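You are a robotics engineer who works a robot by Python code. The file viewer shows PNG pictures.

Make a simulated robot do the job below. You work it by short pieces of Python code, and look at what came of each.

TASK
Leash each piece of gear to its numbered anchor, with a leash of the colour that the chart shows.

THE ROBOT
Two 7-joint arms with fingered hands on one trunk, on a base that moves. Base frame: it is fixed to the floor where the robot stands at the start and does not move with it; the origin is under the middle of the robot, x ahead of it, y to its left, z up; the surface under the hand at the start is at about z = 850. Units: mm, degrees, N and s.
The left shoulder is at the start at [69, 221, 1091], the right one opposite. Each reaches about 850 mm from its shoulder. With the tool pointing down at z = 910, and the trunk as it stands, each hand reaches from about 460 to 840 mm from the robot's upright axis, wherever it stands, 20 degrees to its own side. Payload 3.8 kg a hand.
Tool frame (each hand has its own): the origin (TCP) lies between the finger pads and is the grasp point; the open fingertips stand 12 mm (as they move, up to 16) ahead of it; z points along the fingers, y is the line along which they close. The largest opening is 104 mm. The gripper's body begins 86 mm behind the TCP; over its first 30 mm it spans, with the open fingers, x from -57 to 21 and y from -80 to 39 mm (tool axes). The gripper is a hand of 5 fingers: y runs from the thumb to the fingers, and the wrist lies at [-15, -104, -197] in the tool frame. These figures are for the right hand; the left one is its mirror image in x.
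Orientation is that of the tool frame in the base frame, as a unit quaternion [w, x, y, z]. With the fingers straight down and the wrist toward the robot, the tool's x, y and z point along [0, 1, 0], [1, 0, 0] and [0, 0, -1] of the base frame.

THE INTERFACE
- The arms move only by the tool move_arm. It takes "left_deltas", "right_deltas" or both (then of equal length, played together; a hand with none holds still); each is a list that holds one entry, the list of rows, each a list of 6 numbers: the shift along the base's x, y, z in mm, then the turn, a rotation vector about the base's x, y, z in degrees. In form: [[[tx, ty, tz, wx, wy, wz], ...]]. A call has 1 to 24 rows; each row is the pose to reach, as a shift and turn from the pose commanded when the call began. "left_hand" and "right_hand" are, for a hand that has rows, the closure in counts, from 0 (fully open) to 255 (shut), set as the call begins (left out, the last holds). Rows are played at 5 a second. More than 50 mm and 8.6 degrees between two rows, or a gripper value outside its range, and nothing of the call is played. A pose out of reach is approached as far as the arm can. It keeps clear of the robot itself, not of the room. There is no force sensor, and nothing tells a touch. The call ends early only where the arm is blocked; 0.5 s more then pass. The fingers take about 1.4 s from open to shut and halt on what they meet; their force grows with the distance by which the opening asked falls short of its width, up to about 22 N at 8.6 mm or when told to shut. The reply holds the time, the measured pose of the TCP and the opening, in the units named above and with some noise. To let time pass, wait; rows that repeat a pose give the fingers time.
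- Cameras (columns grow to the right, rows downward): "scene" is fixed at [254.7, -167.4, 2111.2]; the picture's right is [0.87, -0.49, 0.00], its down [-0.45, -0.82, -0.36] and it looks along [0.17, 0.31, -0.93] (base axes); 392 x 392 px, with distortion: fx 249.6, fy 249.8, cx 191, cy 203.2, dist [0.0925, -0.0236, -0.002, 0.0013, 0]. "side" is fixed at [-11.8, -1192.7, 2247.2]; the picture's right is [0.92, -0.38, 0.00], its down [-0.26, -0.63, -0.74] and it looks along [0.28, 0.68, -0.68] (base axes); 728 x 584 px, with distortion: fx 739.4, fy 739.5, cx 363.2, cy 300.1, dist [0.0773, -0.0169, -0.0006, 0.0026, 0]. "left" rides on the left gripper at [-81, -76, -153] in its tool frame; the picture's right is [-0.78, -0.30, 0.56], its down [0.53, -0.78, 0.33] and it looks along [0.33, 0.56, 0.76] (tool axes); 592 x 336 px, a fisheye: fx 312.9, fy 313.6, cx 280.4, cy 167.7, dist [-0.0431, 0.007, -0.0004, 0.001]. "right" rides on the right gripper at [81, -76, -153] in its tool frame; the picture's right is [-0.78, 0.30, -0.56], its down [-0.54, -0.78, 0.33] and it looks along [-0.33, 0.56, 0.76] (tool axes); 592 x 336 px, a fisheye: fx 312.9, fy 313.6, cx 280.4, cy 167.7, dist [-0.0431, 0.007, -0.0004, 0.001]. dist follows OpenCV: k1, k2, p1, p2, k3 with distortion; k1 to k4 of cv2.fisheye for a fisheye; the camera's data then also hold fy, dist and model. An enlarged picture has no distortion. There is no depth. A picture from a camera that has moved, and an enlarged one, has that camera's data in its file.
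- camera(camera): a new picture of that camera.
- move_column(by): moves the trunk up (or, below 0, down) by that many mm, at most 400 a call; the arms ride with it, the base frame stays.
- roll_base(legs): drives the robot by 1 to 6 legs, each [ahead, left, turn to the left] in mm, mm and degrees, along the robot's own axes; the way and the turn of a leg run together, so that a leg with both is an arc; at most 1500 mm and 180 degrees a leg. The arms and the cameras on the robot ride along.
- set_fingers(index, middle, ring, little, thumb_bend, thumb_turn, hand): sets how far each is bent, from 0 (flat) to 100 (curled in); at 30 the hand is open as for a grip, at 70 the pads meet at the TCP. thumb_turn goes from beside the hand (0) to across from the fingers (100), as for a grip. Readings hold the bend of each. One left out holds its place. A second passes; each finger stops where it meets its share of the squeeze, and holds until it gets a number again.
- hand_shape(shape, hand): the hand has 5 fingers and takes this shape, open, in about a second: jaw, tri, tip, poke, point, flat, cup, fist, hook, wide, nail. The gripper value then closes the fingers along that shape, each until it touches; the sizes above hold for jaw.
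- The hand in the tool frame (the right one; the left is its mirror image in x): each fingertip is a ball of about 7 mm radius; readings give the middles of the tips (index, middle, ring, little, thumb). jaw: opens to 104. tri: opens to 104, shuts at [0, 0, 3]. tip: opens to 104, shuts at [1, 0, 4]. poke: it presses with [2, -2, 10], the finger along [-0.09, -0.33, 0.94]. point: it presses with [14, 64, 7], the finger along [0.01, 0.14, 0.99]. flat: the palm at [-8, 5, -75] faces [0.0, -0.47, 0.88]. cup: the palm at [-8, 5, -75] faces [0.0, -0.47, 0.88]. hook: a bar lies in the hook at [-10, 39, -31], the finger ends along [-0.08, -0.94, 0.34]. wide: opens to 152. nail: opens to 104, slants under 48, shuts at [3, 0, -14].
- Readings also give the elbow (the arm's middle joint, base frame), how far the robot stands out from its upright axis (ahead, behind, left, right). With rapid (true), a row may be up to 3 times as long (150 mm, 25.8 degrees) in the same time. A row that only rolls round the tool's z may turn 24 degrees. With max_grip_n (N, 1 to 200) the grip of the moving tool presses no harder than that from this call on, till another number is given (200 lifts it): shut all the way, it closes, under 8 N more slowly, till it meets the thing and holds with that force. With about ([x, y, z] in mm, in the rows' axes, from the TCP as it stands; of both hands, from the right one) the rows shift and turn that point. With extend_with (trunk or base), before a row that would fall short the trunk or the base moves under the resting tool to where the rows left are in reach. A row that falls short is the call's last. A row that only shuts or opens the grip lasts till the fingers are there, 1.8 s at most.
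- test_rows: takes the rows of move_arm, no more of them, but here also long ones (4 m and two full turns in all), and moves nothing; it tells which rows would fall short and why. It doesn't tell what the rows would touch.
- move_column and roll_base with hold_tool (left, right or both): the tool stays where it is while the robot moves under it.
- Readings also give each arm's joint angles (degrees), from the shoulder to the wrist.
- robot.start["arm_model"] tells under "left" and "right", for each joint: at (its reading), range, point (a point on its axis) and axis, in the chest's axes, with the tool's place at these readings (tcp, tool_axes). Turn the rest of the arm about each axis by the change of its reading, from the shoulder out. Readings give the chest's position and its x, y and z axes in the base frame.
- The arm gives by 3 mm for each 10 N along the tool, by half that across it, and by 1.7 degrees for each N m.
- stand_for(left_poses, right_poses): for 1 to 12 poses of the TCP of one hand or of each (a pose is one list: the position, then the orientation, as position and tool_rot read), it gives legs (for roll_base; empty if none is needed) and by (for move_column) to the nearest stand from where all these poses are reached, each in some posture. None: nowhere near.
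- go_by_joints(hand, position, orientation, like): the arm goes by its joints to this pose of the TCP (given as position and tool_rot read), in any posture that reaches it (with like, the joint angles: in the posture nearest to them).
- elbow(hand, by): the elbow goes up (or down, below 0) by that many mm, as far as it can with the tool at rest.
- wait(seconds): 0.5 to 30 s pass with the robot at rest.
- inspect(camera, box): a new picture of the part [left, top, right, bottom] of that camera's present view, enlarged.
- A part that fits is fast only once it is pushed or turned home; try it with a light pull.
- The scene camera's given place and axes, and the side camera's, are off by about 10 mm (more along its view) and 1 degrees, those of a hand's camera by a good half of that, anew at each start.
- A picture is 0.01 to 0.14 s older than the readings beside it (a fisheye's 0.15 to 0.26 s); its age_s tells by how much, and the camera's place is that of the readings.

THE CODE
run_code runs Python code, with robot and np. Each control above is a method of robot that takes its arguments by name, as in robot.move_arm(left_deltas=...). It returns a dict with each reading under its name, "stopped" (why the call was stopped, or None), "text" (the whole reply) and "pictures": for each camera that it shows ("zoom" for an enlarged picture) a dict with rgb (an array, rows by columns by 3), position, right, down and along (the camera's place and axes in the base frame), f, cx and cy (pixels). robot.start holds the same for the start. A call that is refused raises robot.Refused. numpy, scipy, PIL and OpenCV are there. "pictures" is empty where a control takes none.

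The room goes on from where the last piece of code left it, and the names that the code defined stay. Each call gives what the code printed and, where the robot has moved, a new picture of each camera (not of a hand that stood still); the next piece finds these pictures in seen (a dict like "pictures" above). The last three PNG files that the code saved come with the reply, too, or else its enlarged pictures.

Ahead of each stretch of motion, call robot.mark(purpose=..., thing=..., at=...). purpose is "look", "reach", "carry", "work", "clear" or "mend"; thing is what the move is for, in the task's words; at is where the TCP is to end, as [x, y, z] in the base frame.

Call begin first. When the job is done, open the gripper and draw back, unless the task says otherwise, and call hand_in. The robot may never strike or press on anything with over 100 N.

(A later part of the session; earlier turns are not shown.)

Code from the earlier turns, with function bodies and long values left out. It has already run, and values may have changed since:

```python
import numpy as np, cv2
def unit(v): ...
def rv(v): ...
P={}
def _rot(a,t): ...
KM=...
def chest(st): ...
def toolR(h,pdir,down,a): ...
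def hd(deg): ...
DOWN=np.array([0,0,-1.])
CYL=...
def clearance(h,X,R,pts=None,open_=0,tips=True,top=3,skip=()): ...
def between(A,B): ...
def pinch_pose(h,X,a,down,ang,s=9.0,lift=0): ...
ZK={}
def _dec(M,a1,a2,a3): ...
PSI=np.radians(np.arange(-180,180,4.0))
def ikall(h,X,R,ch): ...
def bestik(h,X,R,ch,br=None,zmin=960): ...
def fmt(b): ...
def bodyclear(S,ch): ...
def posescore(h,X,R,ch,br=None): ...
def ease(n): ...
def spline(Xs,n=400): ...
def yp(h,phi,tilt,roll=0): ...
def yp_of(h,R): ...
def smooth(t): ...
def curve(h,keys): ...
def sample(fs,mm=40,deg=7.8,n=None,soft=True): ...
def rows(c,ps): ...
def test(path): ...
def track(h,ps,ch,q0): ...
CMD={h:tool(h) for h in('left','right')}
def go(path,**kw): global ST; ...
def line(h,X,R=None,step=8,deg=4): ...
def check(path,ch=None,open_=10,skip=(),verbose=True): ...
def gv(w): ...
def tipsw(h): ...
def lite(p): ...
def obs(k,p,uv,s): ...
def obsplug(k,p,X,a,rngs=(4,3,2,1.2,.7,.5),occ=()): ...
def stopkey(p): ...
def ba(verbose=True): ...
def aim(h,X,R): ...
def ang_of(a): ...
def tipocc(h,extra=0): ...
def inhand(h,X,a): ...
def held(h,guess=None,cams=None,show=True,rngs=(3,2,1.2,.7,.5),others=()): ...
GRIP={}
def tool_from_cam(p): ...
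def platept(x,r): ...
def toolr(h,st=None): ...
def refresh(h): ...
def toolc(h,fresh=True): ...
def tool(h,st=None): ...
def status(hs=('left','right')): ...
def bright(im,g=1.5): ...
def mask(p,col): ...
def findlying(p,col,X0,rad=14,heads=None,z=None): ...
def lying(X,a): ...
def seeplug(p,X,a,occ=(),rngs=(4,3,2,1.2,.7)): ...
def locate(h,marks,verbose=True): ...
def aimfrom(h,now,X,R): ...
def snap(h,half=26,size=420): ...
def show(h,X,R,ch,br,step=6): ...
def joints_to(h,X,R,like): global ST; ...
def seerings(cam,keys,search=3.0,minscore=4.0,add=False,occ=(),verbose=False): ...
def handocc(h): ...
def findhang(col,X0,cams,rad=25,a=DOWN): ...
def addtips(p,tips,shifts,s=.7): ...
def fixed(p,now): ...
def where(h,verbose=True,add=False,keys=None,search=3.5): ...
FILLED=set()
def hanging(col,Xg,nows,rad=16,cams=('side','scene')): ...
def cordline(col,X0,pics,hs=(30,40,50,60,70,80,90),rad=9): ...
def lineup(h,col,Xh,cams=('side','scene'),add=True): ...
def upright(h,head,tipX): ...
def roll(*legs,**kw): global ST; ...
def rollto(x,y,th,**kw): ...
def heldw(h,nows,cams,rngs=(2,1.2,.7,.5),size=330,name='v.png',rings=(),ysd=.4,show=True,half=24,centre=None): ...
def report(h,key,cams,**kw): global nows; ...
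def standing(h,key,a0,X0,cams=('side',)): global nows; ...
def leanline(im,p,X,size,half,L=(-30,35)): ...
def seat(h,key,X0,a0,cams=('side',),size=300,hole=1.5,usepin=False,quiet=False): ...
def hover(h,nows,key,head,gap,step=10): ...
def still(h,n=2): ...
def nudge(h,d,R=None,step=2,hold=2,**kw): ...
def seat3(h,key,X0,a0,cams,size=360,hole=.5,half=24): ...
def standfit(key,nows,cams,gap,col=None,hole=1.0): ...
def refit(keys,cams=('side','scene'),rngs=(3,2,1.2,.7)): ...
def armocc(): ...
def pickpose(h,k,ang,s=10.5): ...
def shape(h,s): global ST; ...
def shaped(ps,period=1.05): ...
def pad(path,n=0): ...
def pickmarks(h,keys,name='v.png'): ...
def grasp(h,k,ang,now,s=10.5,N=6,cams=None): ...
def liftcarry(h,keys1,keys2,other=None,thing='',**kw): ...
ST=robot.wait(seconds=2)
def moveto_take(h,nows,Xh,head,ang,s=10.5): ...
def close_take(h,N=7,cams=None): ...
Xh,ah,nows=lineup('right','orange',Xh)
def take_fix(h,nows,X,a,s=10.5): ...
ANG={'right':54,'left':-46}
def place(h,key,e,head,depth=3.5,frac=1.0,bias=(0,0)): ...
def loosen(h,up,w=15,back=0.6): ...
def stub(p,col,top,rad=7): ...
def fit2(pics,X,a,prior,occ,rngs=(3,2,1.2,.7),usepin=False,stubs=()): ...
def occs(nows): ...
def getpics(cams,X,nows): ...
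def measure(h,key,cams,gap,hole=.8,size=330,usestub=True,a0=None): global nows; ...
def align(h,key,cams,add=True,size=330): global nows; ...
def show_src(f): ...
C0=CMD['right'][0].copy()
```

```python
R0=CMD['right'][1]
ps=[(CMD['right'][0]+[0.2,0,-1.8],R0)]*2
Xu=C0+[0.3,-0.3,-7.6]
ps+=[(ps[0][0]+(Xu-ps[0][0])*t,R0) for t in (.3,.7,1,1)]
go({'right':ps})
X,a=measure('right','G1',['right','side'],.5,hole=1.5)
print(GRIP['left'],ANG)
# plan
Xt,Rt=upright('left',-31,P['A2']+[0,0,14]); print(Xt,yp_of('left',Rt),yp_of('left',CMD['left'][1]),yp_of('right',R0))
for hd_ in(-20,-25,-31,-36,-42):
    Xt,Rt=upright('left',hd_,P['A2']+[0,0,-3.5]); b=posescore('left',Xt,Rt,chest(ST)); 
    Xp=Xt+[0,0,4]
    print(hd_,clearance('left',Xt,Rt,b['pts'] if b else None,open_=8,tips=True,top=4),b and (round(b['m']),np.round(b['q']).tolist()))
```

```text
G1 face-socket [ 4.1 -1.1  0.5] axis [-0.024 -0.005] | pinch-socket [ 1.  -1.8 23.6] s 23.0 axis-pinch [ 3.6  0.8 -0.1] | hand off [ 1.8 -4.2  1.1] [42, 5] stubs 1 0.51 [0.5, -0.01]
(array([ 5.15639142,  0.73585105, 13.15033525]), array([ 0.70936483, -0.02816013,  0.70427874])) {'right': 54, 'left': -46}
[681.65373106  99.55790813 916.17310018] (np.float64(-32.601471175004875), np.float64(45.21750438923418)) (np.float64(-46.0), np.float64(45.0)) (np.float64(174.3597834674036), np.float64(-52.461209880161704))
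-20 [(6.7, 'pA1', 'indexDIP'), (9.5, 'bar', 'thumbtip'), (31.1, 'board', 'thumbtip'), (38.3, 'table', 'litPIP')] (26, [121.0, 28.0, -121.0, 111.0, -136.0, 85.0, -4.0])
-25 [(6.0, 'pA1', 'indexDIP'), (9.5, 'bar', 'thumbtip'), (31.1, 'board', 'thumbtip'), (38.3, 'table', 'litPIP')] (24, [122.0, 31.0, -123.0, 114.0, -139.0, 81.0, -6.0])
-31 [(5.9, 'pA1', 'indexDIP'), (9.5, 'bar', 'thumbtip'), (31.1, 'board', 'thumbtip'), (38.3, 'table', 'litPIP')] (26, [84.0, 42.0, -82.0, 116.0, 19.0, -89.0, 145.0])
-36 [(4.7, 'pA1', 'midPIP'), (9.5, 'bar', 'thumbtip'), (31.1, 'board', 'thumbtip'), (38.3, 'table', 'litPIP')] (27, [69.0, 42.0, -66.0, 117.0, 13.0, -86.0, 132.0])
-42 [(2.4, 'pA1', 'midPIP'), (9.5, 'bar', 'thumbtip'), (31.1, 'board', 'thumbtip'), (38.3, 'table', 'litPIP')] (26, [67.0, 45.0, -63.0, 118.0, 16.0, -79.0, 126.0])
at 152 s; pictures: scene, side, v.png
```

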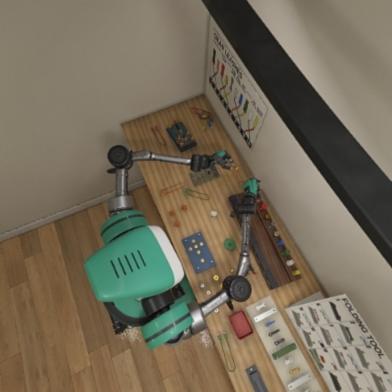

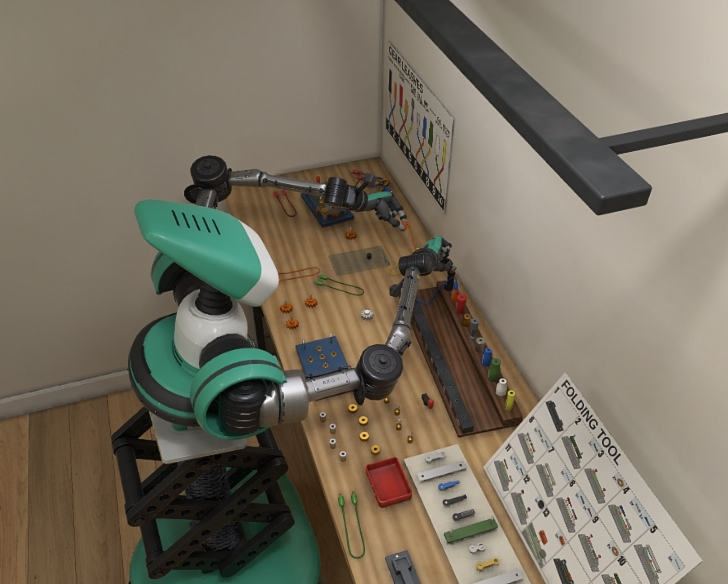

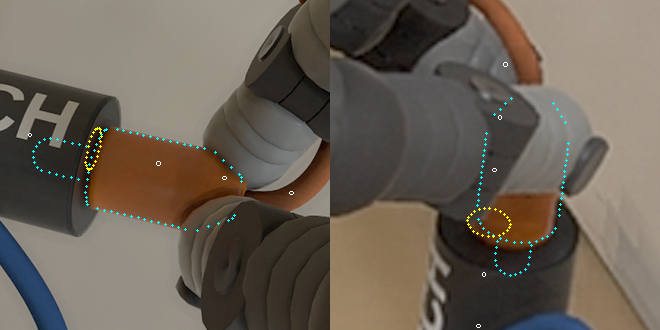

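```python
FILLED.add('G1'); CYL['pG1']=(P['G1'][0],P['G1'][1],6.5,P['G1'][2]+24)
Xr,Rr=CMD['right']
Rw=toolR('right',DOWN,hd(2),54)
fr=curve('right',[(0,Xr,Rr),(.25,Xr+[-28,2,24],Rr),(.6,np.array([680.,70,1015]),Rr),(1,np.array([585.,-15,1000]),Rw)])
pr=sample({'right':fr},mm=30)['right']
HEAD=-28
Xt,Rt=upright('left',HEAD,P['A2']+[0,0,9]); Xc=Xt-np.array([1.7,-.4,-.7])
fl=curve('left',[(0,*CMD['left'],None),(.6,Xc+[0,18,62],Rt),(1,Xc,Rt)])
pl=sample({'left':fl},mm=24)['left']
path=pad({'right':[CMD['right']]*2+pr,'left':[CMD['left']]*(2+len(pr)-4)+pl},2)
print(len(pr),len(pl)); check(path,open_=10,skip=('pG1',))
```

```text
11 11
right 22 rows; cost 219 margin 13 at 12 end q [96, 52, -77, 131, 53, -49, -20] clear ((23.6, 'pG2', 'thumbIP'), 0) body 155
left 22 rows; cost 10342 margin 22 at 18 end q [90, 41, -86, 116, 23, -92, 149] clear ((19.7, 'pA1', 'midPIP'), 19) body 206
between arms ((4.6, 'wrist', 'indexMCP'), 19)
robot: every row is in reach
at 152 s; pictures: scene, side
```

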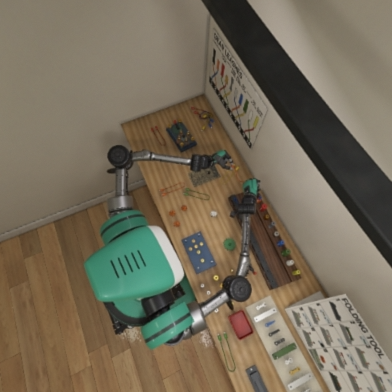

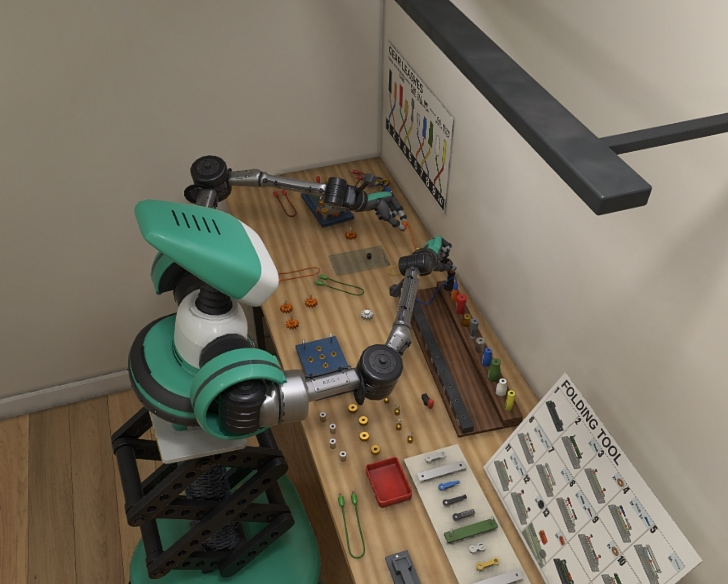

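```python
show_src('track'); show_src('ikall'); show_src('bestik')
print([ (j['range']) for j in robot.start['arm_model']['left']['joints']] if 'joints' in robot.start['arm_model']['left'] else robot.start['arm_model']['left'])
t=track('left',pl,chest(ST),ST['left_joint angles'])
for q,m in zip(t[1],t[2]): print(q.round(0),round(m))
print(robot.test_rows(left_deltas=rows(CMD['left'],pl))['text'][:900])
```

```text
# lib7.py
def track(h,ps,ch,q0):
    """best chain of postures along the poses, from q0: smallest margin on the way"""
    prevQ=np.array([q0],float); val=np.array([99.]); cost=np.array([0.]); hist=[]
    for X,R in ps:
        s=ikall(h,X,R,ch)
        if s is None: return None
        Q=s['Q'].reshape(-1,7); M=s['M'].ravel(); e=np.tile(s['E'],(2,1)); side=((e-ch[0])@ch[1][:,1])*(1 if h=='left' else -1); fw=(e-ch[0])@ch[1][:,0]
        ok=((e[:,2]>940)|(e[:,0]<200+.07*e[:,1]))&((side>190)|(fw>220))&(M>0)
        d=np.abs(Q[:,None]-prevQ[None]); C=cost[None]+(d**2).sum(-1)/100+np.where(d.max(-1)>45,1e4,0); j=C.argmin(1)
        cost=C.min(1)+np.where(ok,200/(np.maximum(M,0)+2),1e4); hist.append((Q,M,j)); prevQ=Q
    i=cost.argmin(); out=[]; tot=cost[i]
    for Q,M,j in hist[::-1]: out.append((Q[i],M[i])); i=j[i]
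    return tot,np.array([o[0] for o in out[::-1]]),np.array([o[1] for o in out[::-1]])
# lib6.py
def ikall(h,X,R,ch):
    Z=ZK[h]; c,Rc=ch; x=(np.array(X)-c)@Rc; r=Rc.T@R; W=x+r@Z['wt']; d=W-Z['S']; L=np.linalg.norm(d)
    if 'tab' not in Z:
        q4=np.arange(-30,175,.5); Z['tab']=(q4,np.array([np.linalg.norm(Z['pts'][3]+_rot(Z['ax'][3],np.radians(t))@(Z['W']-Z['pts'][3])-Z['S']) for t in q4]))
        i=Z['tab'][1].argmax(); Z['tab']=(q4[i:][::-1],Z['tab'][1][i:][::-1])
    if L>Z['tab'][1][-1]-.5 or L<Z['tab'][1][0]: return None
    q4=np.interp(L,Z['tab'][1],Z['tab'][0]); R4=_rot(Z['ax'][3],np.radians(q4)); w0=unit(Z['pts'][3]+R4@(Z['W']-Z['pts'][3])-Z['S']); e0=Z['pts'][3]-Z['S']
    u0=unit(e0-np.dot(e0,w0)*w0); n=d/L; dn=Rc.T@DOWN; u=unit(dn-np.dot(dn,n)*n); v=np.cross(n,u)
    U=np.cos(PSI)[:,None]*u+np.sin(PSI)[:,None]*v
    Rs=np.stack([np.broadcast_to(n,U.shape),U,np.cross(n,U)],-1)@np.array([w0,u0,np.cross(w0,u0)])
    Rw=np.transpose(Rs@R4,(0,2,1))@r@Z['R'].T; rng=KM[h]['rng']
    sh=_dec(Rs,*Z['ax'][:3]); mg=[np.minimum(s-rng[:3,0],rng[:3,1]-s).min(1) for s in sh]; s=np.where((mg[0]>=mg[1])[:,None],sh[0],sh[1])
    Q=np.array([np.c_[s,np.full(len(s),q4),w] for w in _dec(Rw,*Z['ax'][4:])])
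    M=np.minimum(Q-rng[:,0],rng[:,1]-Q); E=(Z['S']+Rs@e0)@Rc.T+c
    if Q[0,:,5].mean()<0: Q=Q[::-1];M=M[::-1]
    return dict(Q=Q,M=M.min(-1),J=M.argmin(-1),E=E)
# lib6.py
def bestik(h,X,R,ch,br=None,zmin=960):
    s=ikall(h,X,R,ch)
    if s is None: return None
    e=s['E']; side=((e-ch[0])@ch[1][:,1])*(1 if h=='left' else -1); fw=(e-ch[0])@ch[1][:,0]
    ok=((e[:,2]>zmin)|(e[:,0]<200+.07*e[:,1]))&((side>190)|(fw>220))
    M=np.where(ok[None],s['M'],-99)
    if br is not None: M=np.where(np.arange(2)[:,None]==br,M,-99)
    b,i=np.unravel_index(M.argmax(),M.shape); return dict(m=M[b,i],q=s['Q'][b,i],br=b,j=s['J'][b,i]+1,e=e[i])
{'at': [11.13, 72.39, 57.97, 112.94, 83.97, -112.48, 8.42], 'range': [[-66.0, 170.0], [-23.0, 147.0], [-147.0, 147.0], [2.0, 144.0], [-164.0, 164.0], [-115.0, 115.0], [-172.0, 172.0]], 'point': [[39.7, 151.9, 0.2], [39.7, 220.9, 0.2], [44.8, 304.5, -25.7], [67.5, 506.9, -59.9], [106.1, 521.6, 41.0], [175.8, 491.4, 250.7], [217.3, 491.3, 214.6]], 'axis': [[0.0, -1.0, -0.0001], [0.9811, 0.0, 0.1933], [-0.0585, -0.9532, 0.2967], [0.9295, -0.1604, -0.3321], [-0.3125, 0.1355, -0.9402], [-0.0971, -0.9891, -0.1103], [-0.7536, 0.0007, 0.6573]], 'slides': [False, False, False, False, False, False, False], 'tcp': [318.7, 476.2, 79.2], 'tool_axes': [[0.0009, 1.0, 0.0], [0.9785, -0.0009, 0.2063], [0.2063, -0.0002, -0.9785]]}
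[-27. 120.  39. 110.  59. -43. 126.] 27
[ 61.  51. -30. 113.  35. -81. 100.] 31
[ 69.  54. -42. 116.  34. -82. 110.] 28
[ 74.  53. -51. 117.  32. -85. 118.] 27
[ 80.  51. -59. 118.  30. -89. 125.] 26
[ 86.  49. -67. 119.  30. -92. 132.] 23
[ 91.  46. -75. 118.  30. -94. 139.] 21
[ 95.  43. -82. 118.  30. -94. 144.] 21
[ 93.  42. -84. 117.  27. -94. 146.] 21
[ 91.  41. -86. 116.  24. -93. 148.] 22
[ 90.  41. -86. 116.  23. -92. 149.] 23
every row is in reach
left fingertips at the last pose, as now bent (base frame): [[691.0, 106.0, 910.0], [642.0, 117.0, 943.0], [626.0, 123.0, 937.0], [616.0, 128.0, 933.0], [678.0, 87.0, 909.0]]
at 152 s; pictures: scene, side
```

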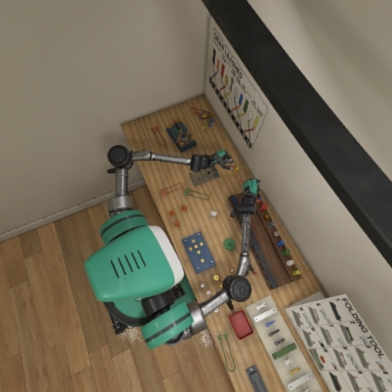

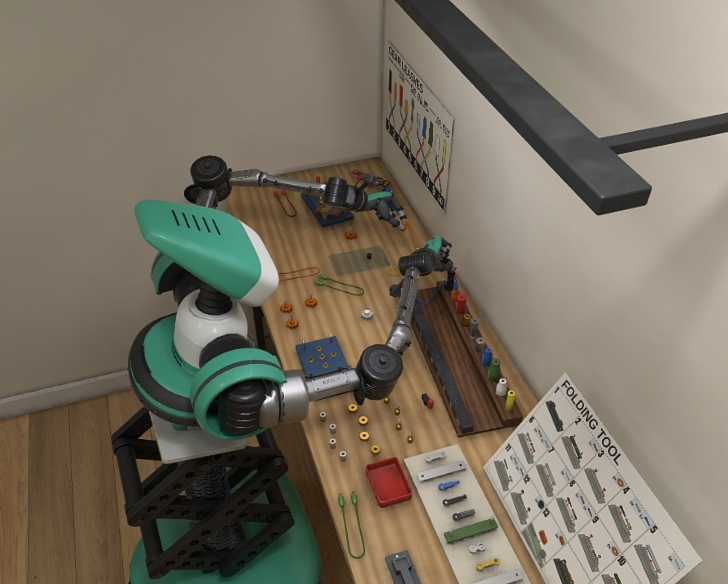

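```python
def ikfull(h,X,R,ch):
    """all postures: [shoulder branch, wrist branch, psi, 7]"""
    Z=ZK[h]; c,Rc=ch; x=(np.array(X)-c)@Rc; r=Rc.T@R; W=x+r@Z['wt']; d=W-Z['S']; L=np.linalg.norm(d)
    if L>Z['tab'][1][-1]-.5 or L<Z['tab'][1][0]: return None
    q4=np.interp(L,Z['tab'][1],Z['tab'][0]); R4=_rot(Z['ax'][3],np.radians(q4)); w0=unit(Z['pts'][3]+R4@(Z['W']-Z['pts'][3])-Z['S']); e0=Z['pts'][3]-Z['S']
    u0=unit(e0-np.dot(e0,w0)*w0); n=d/L; dn=Rc.T@DOWN; u=unit(dn-np.dot(dn,n)*n); v=np.cross(n,u)
    U=np.cos(PSI)[:,None]*u+np.sin(PSI)[:,None]*v
    Rs=np.stack([np.broadcast_to(n,U.shape),U,np.cross(n,U)],-1)@np.array([w0,u0,np.cross(w0,u0)])
    Rw=np.transpose(Rs@R4,(0,2,1))@r@Z['R'].T; rng=KM[h]['rng']
    sh=_dec(Rs,*Z['ax'][:3]); wr=_dec(Rw,*Z['ax'][4:])
    if sh[0][:,1].mean()>sh[1][:,1].mean(): sh=sh[::-1]
    if wr[0][:,1].mean()<0: wr=wr[::-1]
    Q=np.array([[np.c_[s,np.full(len(s),q4),w] for w in wr] for s in sh])
    M=np.minimum(Q-rng[:,0],rng[:,1]-Q); E=(Z['S']+Rs@e0)@Rc.T+c
    return dict(Q=Q,M=M.min(-1),J=M.argmin(-1),E=E)
s=ikfull('left',Xc+[0,0,-12],Rt,chest(ST))
for i in range(0,len(PSI),2):
    if s['E'][i][2]>900 and s['E'][i][1]>150: print(round(np.degrees(PSI[i])),s['E'][i].round(0),s['Q'][0,1,i].round(0),round(s['M'][0,1,i]),s['Q'][1,1,i,:3].round(0),round(s['M'][1,1,i]))
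```

```text
52 [341. 349. 914.] [ 56.  31. -53. 115.   0. -96. 125.] 19 [-124.  149.  127.] -58
60 [353. 365. 942.] [ 63.  35. -60. 115.   6. -96. 131.] 19 [-117.  145.  120.] -51
68 [363. 377. 972.] [ 71.  38. -68. 115.  11. -95. 138.] 20 [-109.  142.  112.] -43
76 [ 372.  385. 1004.] [ 80.  40. -78. 115.  17. -93. 144.] 22 [-100.  140.  102.] -34
84 [ 379.  388. 1037.] [ 89.  41. -87. 115.  22. -91. 150.] 22 [-91. 139.  93.] -25
92 [ 385.  387. 1071.] [ 98.  40. -97. 115.  27. -89. 156.] 16 [-82. 140.  83.] -16
100 [ 389.  382. 1104.] [ 107.   39. -107.  115.   31.  -86.  161.] 11 [-73. 141.  73.] -7
108 [ 391.  372. 1137.] [ 116.   36. -115.  115.   35.  -82.  167.] 5 [-64. 144.  65.] 2
116 [ 392.  358. 1168.] [ 123.   33. -124.  115.   39.  -78.  172.] 0 [-57. 147.  56.] 0
124 [ 390.  340. 1197.] [ 130.   29. -131.  115.   43.  -74.  177.] -5 [-50. 151.  49.] -5
132 [ 386.  319. 1223.] [ 135.   24. -137.  115.   46.  -70. -178.] -6 [-45. 156.  43.] -9
140 [ 381.  295. 1247.] [ 140.   18. -142.  115.   49.  -65. -174.] -2 [-40. 162.  38.] -15
148 [ 374.  268. 1267.] [ 144.   13. -147.  115.   52.  -60. -169.] 0 [-36. 167.  33.] -20
156 [ 365.  239. 1282.] [ 148.    7. -152.  115.   54.  -55. -165.] -5 [-32. 173.  28.] -26
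164 [ 355.  209. 1294.] [ 151.    0. -156.  115.   56.  -49. -160.] -9 [-29. 180.  24.] -33
172 [ 344.  177. 1301.] [ 154.   -6. -159.  115.   58.  -44. -155.] -12 [ -26. -174.   21.] -151
at 152 s; pictures: none, as the robot has not moved
```

```python
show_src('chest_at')
def marg(h,X,R,ch,sb,wb):
    s=ikfull(h,X,R,ch)
    if s is None: return None
    e=s['E']; side=((e-ch[0])@ch[1][:,1])*(1 if h=='left' else -1); fw=(e-ch[0])@ch[1][:,0]
    ok=((e[:,2]>950)|(e[:,0]<200+.07*e[:,1]))&((side>190)|(fw>220))
    M=np.where(ok,s['M'][sb,wb],-99); i=M.argmax(); return round(M[i]),s['Q'][sb,wb,i].round(0).astype(int).tolist(),e[i].round(0).tolist()
c0=chest(ST)
for HEAD in(-20,-28,-36):
  Xt,Rt=upright('left',HEAD,P['A2']+[0,0,-3])
  for d in([0,0,0],[0,-50,0],[0,-100,0],[-50,0,0],[-50,-50,0],[0,0,50],[0,0,100],[0,0,-50],[0,0,-100]):
    print(HEAD,d,marg('left',Xt,Rt,(c0[0]+d,c0[1]),1,1))
  for th in(-10,10):
    b=np.array([71.7,.5,0]); Rz=rv([0,0,th]); print(HEAD,'turn',th,marg('left',Xt,Rt,(Rz@(c0[0]-b)+b,Rz@c0[1]),1,1))
```

```text
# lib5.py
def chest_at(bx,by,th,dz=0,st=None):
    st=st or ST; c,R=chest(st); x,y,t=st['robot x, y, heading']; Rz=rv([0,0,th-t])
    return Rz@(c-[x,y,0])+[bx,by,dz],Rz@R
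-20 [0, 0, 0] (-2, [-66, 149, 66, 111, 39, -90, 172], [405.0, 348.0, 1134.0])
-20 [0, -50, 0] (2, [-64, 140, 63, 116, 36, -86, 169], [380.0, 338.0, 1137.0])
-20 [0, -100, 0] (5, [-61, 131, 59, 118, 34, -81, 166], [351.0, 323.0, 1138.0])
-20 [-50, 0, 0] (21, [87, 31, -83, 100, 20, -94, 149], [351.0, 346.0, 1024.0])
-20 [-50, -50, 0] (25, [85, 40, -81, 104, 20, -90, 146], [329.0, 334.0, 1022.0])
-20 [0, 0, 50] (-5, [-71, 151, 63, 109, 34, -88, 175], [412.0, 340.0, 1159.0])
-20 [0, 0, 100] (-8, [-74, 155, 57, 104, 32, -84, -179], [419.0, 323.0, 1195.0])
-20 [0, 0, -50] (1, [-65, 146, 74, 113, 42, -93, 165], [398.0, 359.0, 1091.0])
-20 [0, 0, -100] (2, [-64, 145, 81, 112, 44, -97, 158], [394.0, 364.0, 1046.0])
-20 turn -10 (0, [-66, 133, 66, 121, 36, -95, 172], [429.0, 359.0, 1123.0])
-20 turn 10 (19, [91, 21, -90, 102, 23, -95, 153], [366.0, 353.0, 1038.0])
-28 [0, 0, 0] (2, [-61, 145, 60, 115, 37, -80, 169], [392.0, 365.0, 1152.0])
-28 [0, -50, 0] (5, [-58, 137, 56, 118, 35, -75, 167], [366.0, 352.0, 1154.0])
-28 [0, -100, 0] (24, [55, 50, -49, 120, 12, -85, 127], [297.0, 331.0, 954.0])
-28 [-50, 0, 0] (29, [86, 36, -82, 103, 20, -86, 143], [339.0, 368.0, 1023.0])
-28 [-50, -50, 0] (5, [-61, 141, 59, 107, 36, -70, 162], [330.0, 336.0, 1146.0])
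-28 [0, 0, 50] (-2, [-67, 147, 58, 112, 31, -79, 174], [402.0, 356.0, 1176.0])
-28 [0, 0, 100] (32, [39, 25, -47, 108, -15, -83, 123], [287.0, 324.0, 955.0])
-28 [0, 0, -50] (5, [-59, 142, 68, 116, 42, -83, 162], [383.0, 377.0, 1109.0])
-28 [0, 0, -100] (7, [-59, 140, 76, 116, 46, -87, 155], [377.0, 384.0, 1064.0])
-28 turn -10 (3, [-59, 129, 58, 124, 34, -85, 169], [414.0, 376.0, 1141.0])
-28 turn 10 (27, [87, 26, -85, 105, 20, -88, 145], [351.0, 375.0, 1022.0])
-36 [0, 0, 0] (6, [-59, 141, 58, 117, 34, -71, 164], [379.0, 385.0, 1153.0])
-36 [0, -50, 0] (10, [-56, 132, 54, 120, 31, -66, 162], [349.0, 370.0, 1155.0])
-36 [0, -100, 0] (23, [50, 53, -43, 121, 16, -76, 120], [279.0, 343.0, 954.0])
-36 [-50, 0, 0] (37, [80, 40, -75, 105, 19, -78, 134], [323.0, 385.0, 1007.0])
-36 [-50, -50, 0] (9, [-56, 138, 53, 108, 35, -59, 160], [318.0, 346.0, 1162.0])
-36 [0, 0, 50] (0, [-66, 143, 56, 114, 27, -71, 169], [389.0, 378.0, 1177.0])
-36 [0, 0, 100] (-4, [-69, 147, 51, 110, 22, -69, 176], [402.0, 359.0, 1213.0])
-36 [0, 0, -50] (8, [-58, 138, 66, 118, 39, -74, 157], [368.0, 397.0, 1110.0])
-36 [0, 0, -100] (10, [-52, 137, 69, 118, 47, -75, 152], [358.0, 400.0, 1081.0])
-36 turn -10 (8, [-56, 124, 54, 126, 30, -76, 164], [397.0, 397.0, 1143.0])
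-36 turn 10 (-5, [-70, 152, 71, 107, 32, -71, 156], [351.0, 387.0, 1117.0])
at 152 s; pictures: none, as the robot has not moved
```

```python
Rw=toolR('right',DOWN,hd(8),54)
fr=curve('right',[(0,Xr,Rr),(.25,Xr+[-28,2,24],Rr),(.6,np.array([690.,45,1015]),Rr),(1,np.array([605.,-85,1000]),Rw)])
pr=sample({'right':fr},mm=32)['right']
HEAD=-33
Xt,Rt=upright('left',HEAD,P['A2']+[0,0,8]); Xc=Xt-np.array([1.7,-.4,-.7])
fl=curve('left',[(0,*CMD['left'],None),(.6,Xc+[0,14,62],Rt),(1,Xc,Rt)])
pl=sample({'left':fl},mm=24)['left']
path=pad({'right':pr,'left':[CMD['left']]*(len(pr)-4)+pl},2)
print(len(pr),len(pl)); check(path,open_=10,skip=('pG1',))
print(robot.test_rows(left_deltas=rows(CMD['left'],pl+[(Xc+[0,0,-12],Rt),(Xc+[0,0,-18],Rt)]))['text'][:200])
robot.mark(purpose='clear',thing='orange leash plug in the torch',at=pr[-1][0].tolist())
go({'right':still('right',1)},right_hand=gv(24),max_grip_n=6)
print(ST['right_fingertips'][::4])
X,a=measure('right','G1',['right','side'],.5,hole=1.5)
```

```text
11 11
right 20 rows; cost 185 margin 17 at 10 end q [78, 63, -57, 127, 76, -44, -53] clear ((37.9, 'pG2', 'thumbIP'), 0) body 188
left 20 rows; cost 10321 margin 24 at 13 end q [84, 44, -81, 117, 21, -88, 143] clear ((16.9, 'pA1', 'midPIP'), 17) body 209
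between arms ((73.8, 'thumbtip', 'indexPIP'), 1)
robot: every row is in reach
every row is in reach
left fingertips at the last pose, as now bent (base frame): [[692.0, 106.0, 891.0], [644.0, 121.0, 924.0], [629.0, 128.0, 918.0], [619.0, 134.0, 914.0], [677.0, 88.0, 890.0]]
[[-0.3, 19.3, 3.7], [0.6, -20.0, 3.1]]
G1 face-socket [0.4 0.1 0.6] axis [ 0.001 -0.014] | pinch-socket [ 1.8 -1.7 23.5] s 22.9 axis-pinch [-1.5  2.2 -0. ] | hand off [ 2.7 -4.1  1. ] [55, 0] stubs 1 0.47 [-1.9, 0.02]
at 154 s; pictures: scene, right, side, v.png
```

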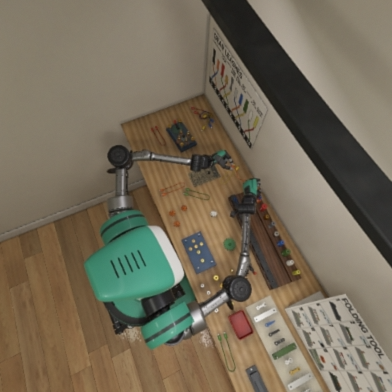

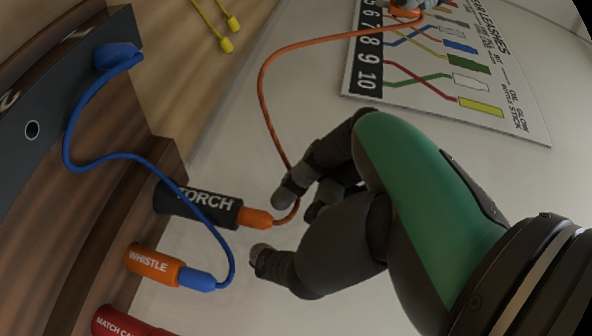

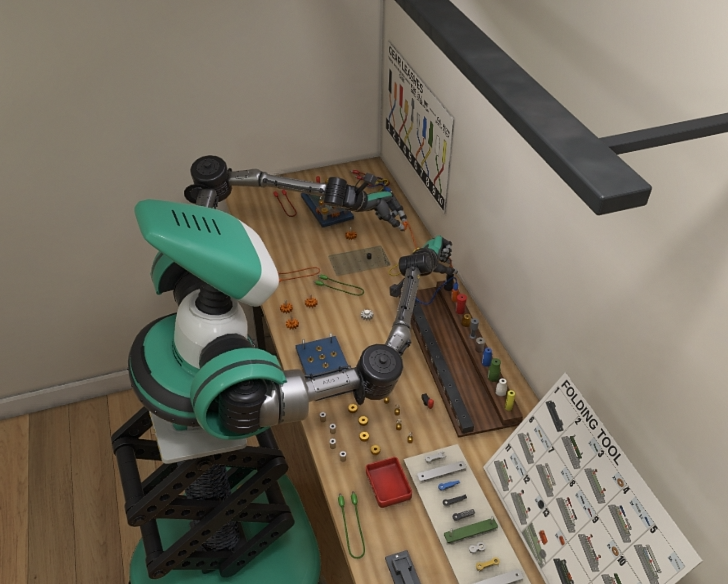

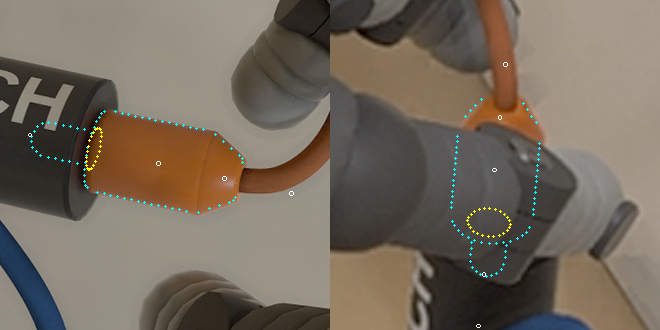

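```python
robot.mark(purpose='carry',thing='orange leash plug to anchor 2',at=Xc.tolist())
go(path); status()
e=align('left','A2',['left','side','right'])
```

```text
left cmd [680.  100.1 910.9] read off [ 3.4 -1.9  0.3] [-0.3  0.2 -0.4] cam off [ 2.8 -2.1 -1.6] [-0.2  0.3 -0.5] w 7.7 q [-59, 142, 60, 116, 36, -74, 165] elbow [382, 379, 1159]
right cmd [ 605.  -85. 1000.] read off [ 4.3 -4.2 -1. ] [-0.2  0.1 -0.1] cam off [ 4.3 -4.4  0. ] [-0.   0.2 -0.1] w 25.1 q [87, 66, -67, 127, 78, -40, -53] elbow [286, -479, 1066]
left located: off command [ 3.2 -1.9 -0.6] [-0.22  0.21 -0.44] | camera place moved by [ 0.35  0.29  1.06  0.   -0.07  0.11] | marks 6 [0.04 0.06 0.03 0.02 0.07 0.07]
left plug s 10.3 axis at [-2.8  1.5  6.3] angle -47.6 skew -0.0 [31, 26, 44] 0.61 [-3.31, 0.02] | tip-socket [ 1.89 -0.68  8.23] [-0.022  0.043]
at 158 s; pictures: scene, right, left, side, v.png
```

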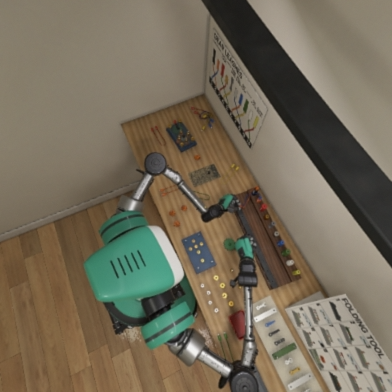

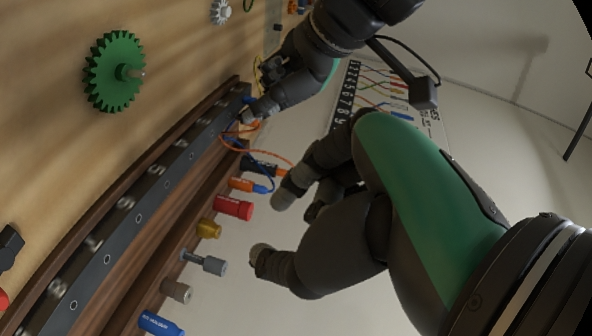

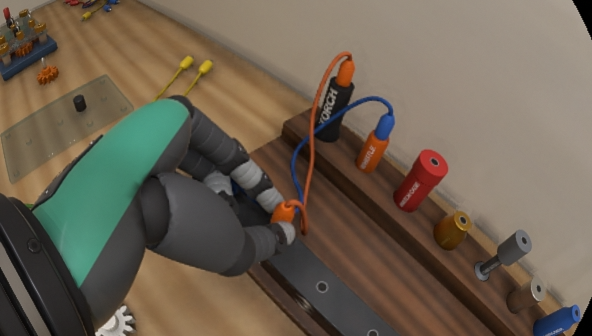

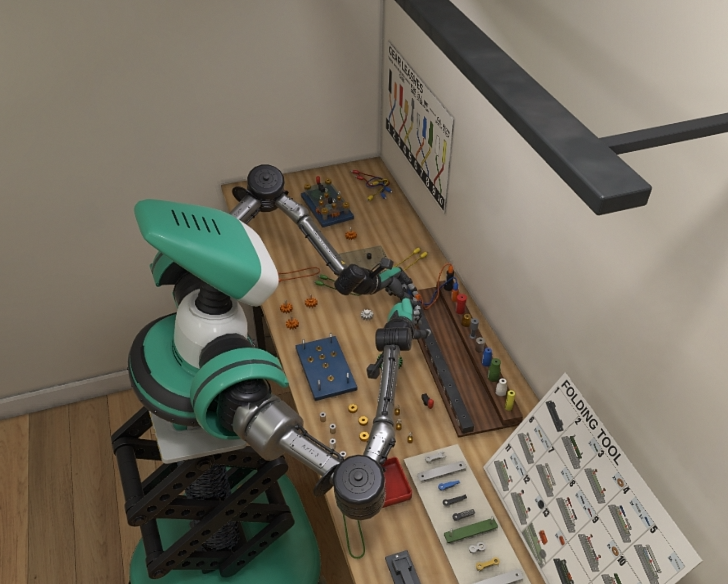

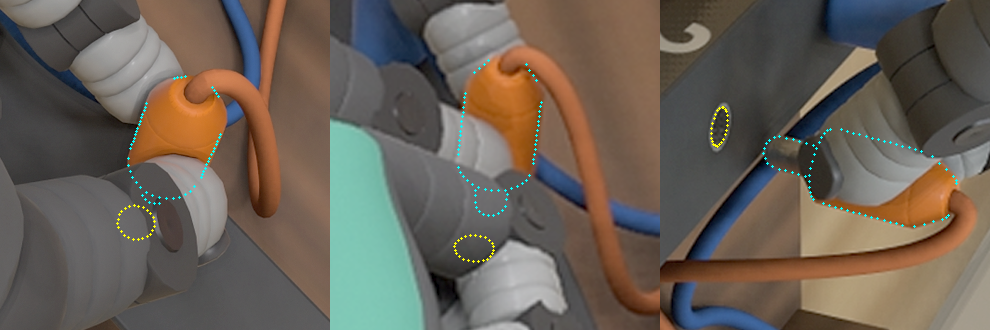

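```python
hover('left',nows,'A2',HEAD,1.8)
e=align('left','A2',['left','side','right']); status(['left'])
```

```text
left located: off command [ 2.9 -1.5  1.3] [-0.05  0.02 -0.17] | camera place moved by [ 0.28 -0.22  0.3  -0.03 -0.    0.12] | marks 6 [0.02 0.04 0.01 0.01 0.09 0.05]
left plug s 10.4 axis at [-2.7  1.4  6.3] angle -47.7 skew -0.0 [32, 19, 41] 0.78 [-3.49, 0.02] | tip-socket [-0.26  0.47  3.65] [0.002 0.004]
left cmd [677.5 101.6 904.2] read off [ 3.3 -1.2  2.6] [-0.1 -0.  -0.2] cam off [ 2.7 -1.2  1. ] [-0.   0.  -0.3] w 7.7 q [-60, 142, 60, 117, 34, -76, 170] elbow [382, 381, 1153]
at 159 s; pictures: scene, left, side, v.png
```

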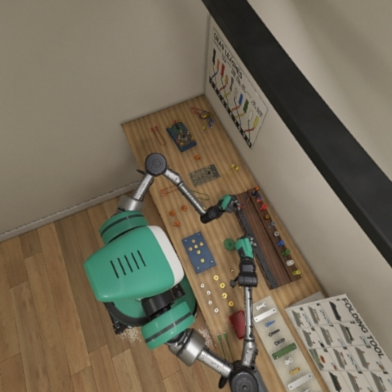

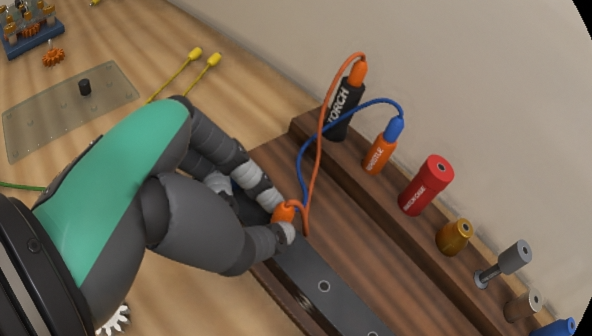

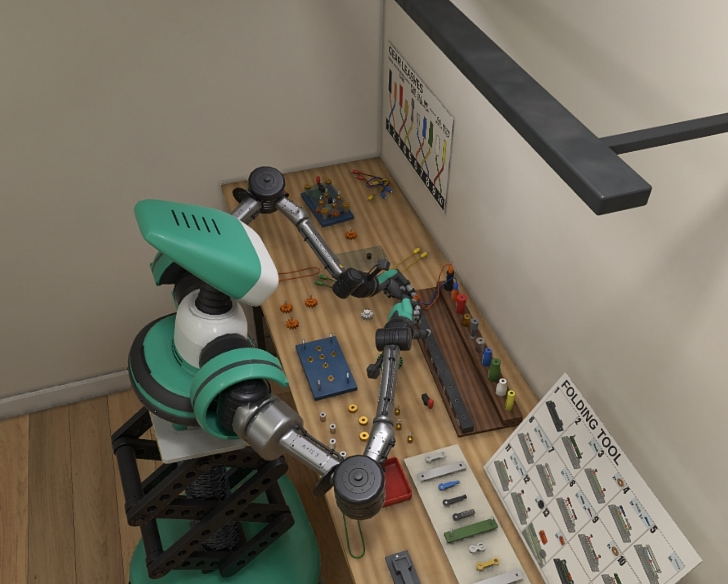

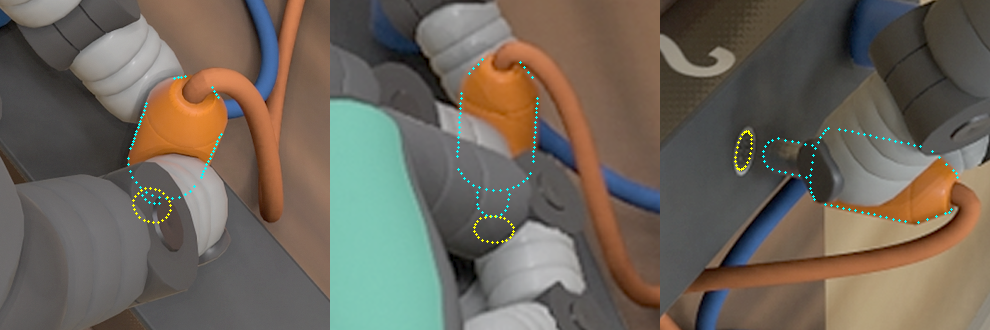

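```python
robot.mark(purpose='work',thing='orange leash plug into anchor 2',at=(CMD['left'][0]+[0,0,-7]).tolist())
nudge('left',np.array([.2,-.4,-7.0]),step=2,hold=2)
X,a=measure('left','A2',['left','side','right'],8.0); status(['left'])
```

```text
A2 face-socket [0. 0. 8.] axis [-0.012  0.011] | pinch-socket [-4.2  2.4 17.2] s 9.1 axis-pinch [ 4.3 -2.5 -0.1] | hand off [ 2.6 -0.7  1.5] [33, 10, 28] stubs 0 0.56 [-3.37, -0.01]
left cmd [677.7 101.2 897.2] read off [ 2.3 -1.   1.6] [-0.2 -0.2 -0.3] cam off [ 2.  -0.1  1.3] [ 0.  -0.1 -0.3] w 7.6 q [-61, 142, 59, 117, 33, -76, 170] elbow [386, 380, 1150]
at 160 s; pictures: scene, left, side, v.png
```

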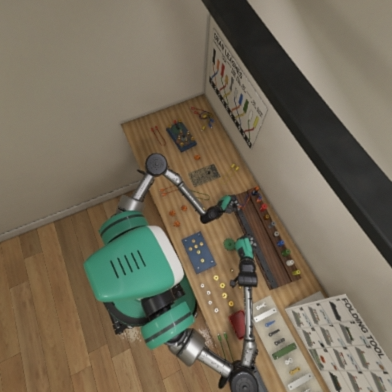

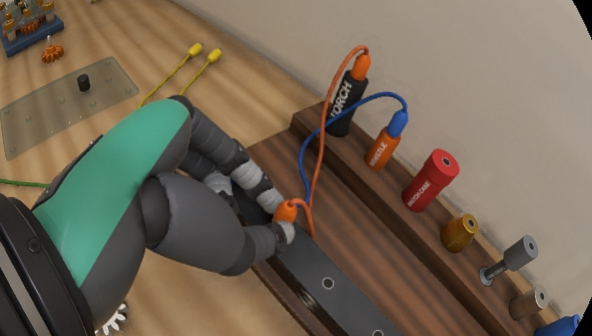

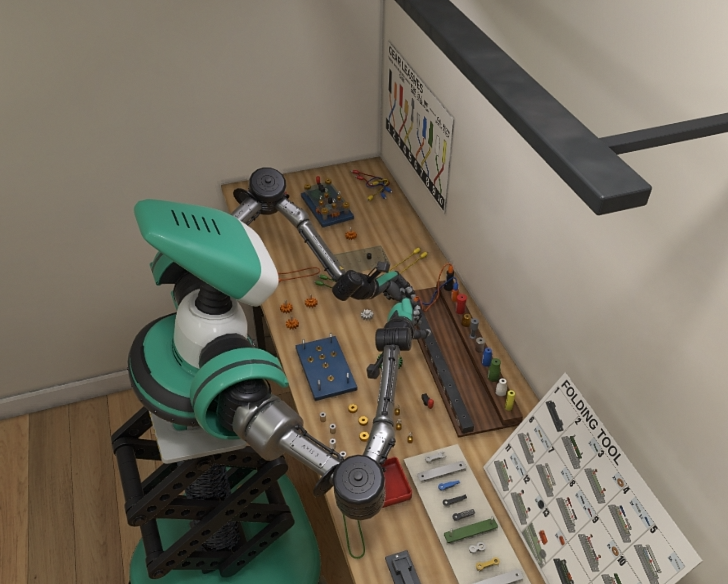

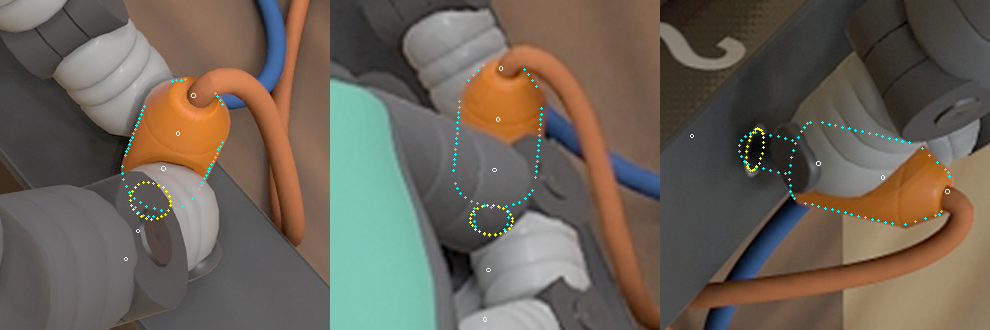

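```python
loosen('left',np.array([4.0,-2.2,13.8]),w=15,back=0.6)
X,a=measure('left','A2',['left','side','right'],8.0); status(['left'])
```

```text
A2 face-socket [ 0.9 -0.4  7.7] axis [-0.054  0.068] | pinch-socket [-0.9  0.6 30.3] s 22.3 axis-pinch [ 3.  -2.5 -0.3] | hand off [ 1.9 -0.3  0.2] [21, 0, 34] stubs 0 0.42 [-1.6, 0.01]
left cmd [681.7  99.  911.6] read off [2.  0.2 1.7] [-0.2 -0.  -0.4] cam off [ 2.8  0.9 -0.6] [-0.   0.1 -0.3] w 14.3 q [-59, 142, 60, 117, 35, -76, 169] elbow [384, 379, 1155]
at 163 s; pictures: scene, left, side, v.png
```

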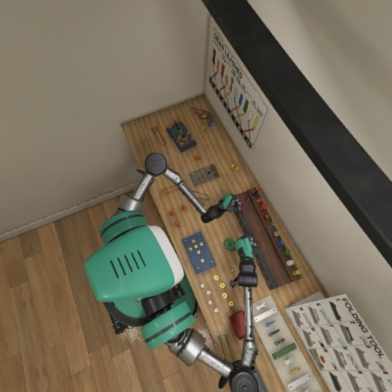

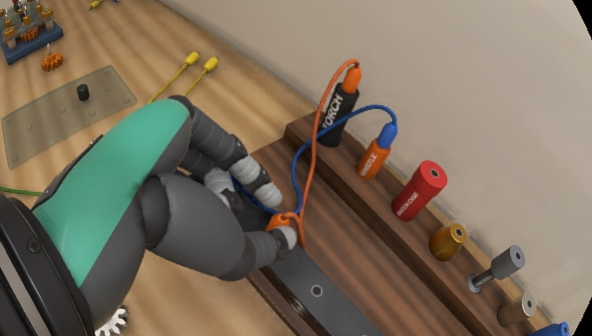

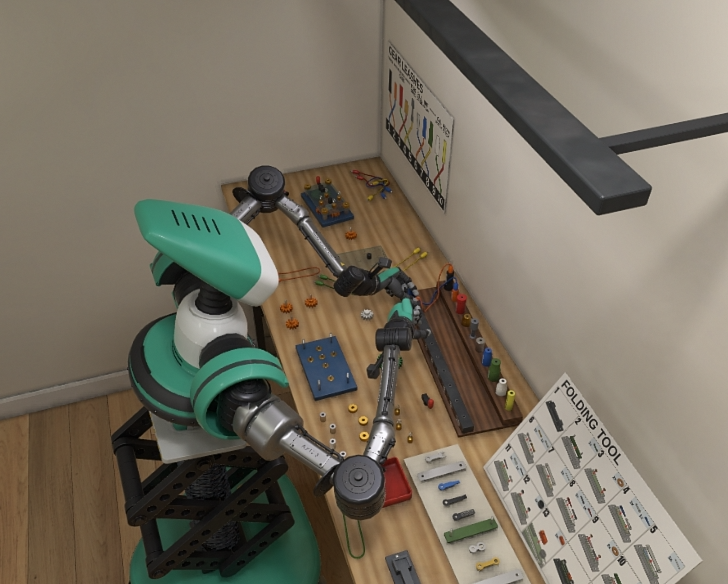

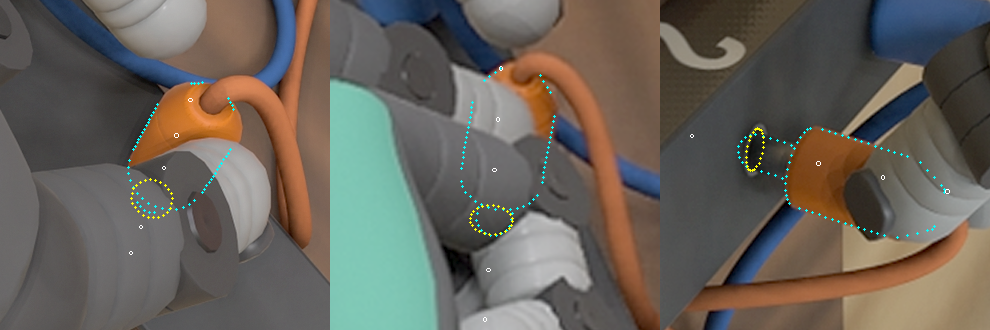

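```python
nudge('left',np.array([2.8,-2.2,-.4]),hold=1)
go({'left':still('left',1)},left_hand=255,max_grip_n=10)
print(ST['left_fingertips'][::4],ST['left_grip_width'])
C0=CMD['left'][0].copy()
nudge('left',np.array([-1.2,1.2,-2.0]),step=2.5,hold=0)
nudge('left',np.array([0.6,-.4,-4.5]),step=2.5,hold=2)
X,a=measure('left','A2',['left','side','right'],7.0)
print(ST['left_fingertips'][::4],ST['left_grip_width']); status(['left'])
```

```text
[[-2.6, 8.4, 3.9], [-1.1, -10.1, 2.7]] 4.4
A2 face-socket [-0.3 -0.6  5.5] axis [0.024 0.059] | pinch-socket [ 1.1 -2.  26.5] s 20.9 axis-pinch [-2.   0.2 -0. ] | hand off [ 1.7 -1.5  3.2] [3, 0, 35] stubs 0 0.55 [0.21, -0.0]
[[-2.1, 7.3, 4.4], [-0.3, -9.0, 1.7]] 4.9
left cmd [683.9  97.6 904.7] read off [ 1.3 -2.8  4.2] [-0.3 -0.4 -0.3] cam off [ 1.1 -1.   3.2] [-0.1 -0.4 -0.3] w 4.9 q [-60, 143, 60, 116, 34, -75, 170] elbow [388, 372, 1151]
at 167 s; pictures: scene, left, side, v.png
```

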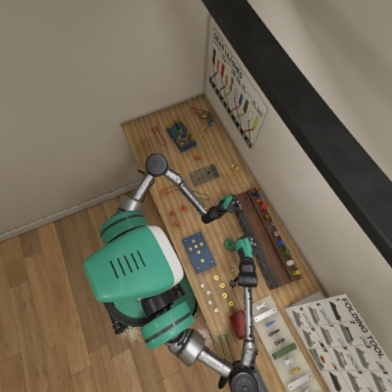

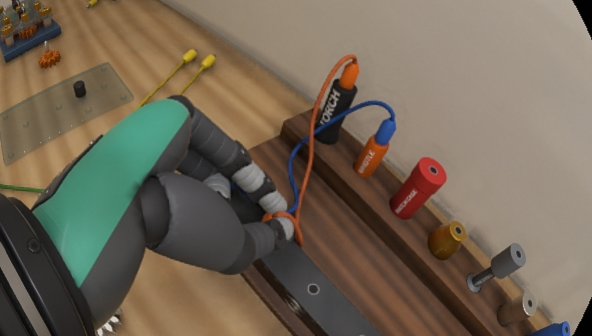

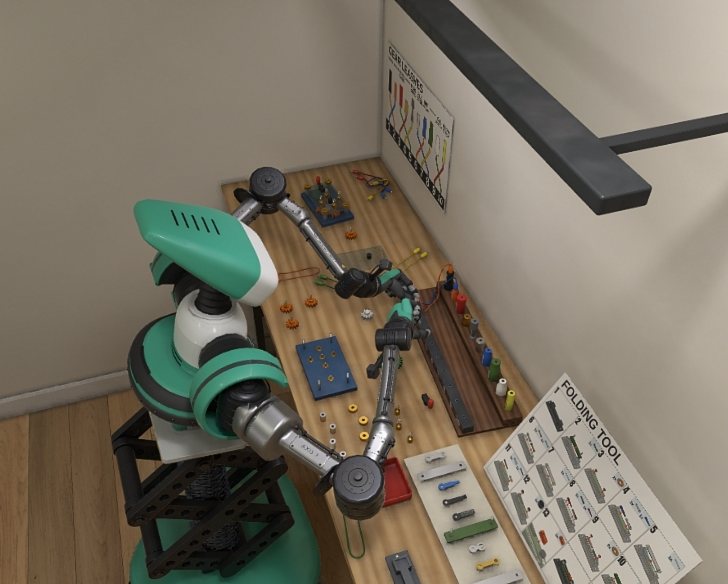

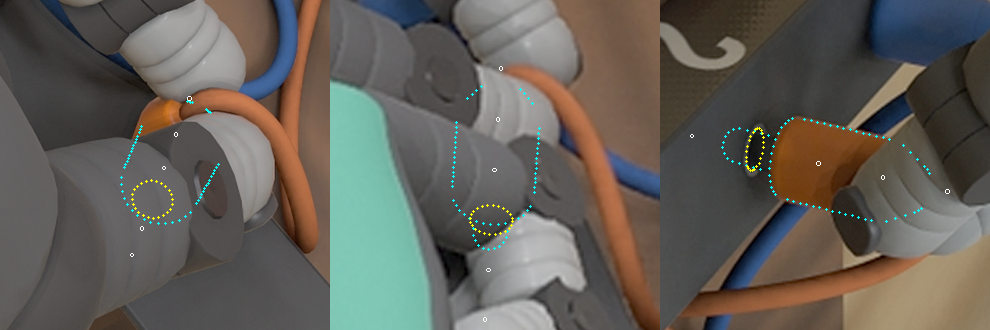

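```python
nudge('left',np.array([-.6,2.4,-6.0]),step=2.0,hold=2)
X,a=measure('left','A2',['left','side','right'],3.0)
print(ST['left_fingertips'][::4],ST['left_grip_width']); status(['left'])
```

```text
A2 face-socket [-0.2  0.2  0.9] axis [ 0.028 -0.003] | pinch-socket [ 1.1  0.2 21.6] s 20.7 axis-pinch [-1.9  0.  -0.1] | hand off [ 2.4 -1.7  4.4] [3, 0, 36] stubs 0 0.45 [0.14, 0.01]
[[-2.1, 7.3, 4.4], [-2.5, -8.6, 1.6]] 5.0
left cmd [683.3 100.  898.7] read off [ 1.4 -3.1  4.8] [-0.3 -0.5 -0.3] cam off [ 1.4 -2.   4.4] [-0.3 -0.4 -0.4] w 5.0 q [-61, 143, 60, 116, 33, -75, 170] elbow [384, 379, 1151]
at 169 s; pictures: scene, left, side, v.png
```

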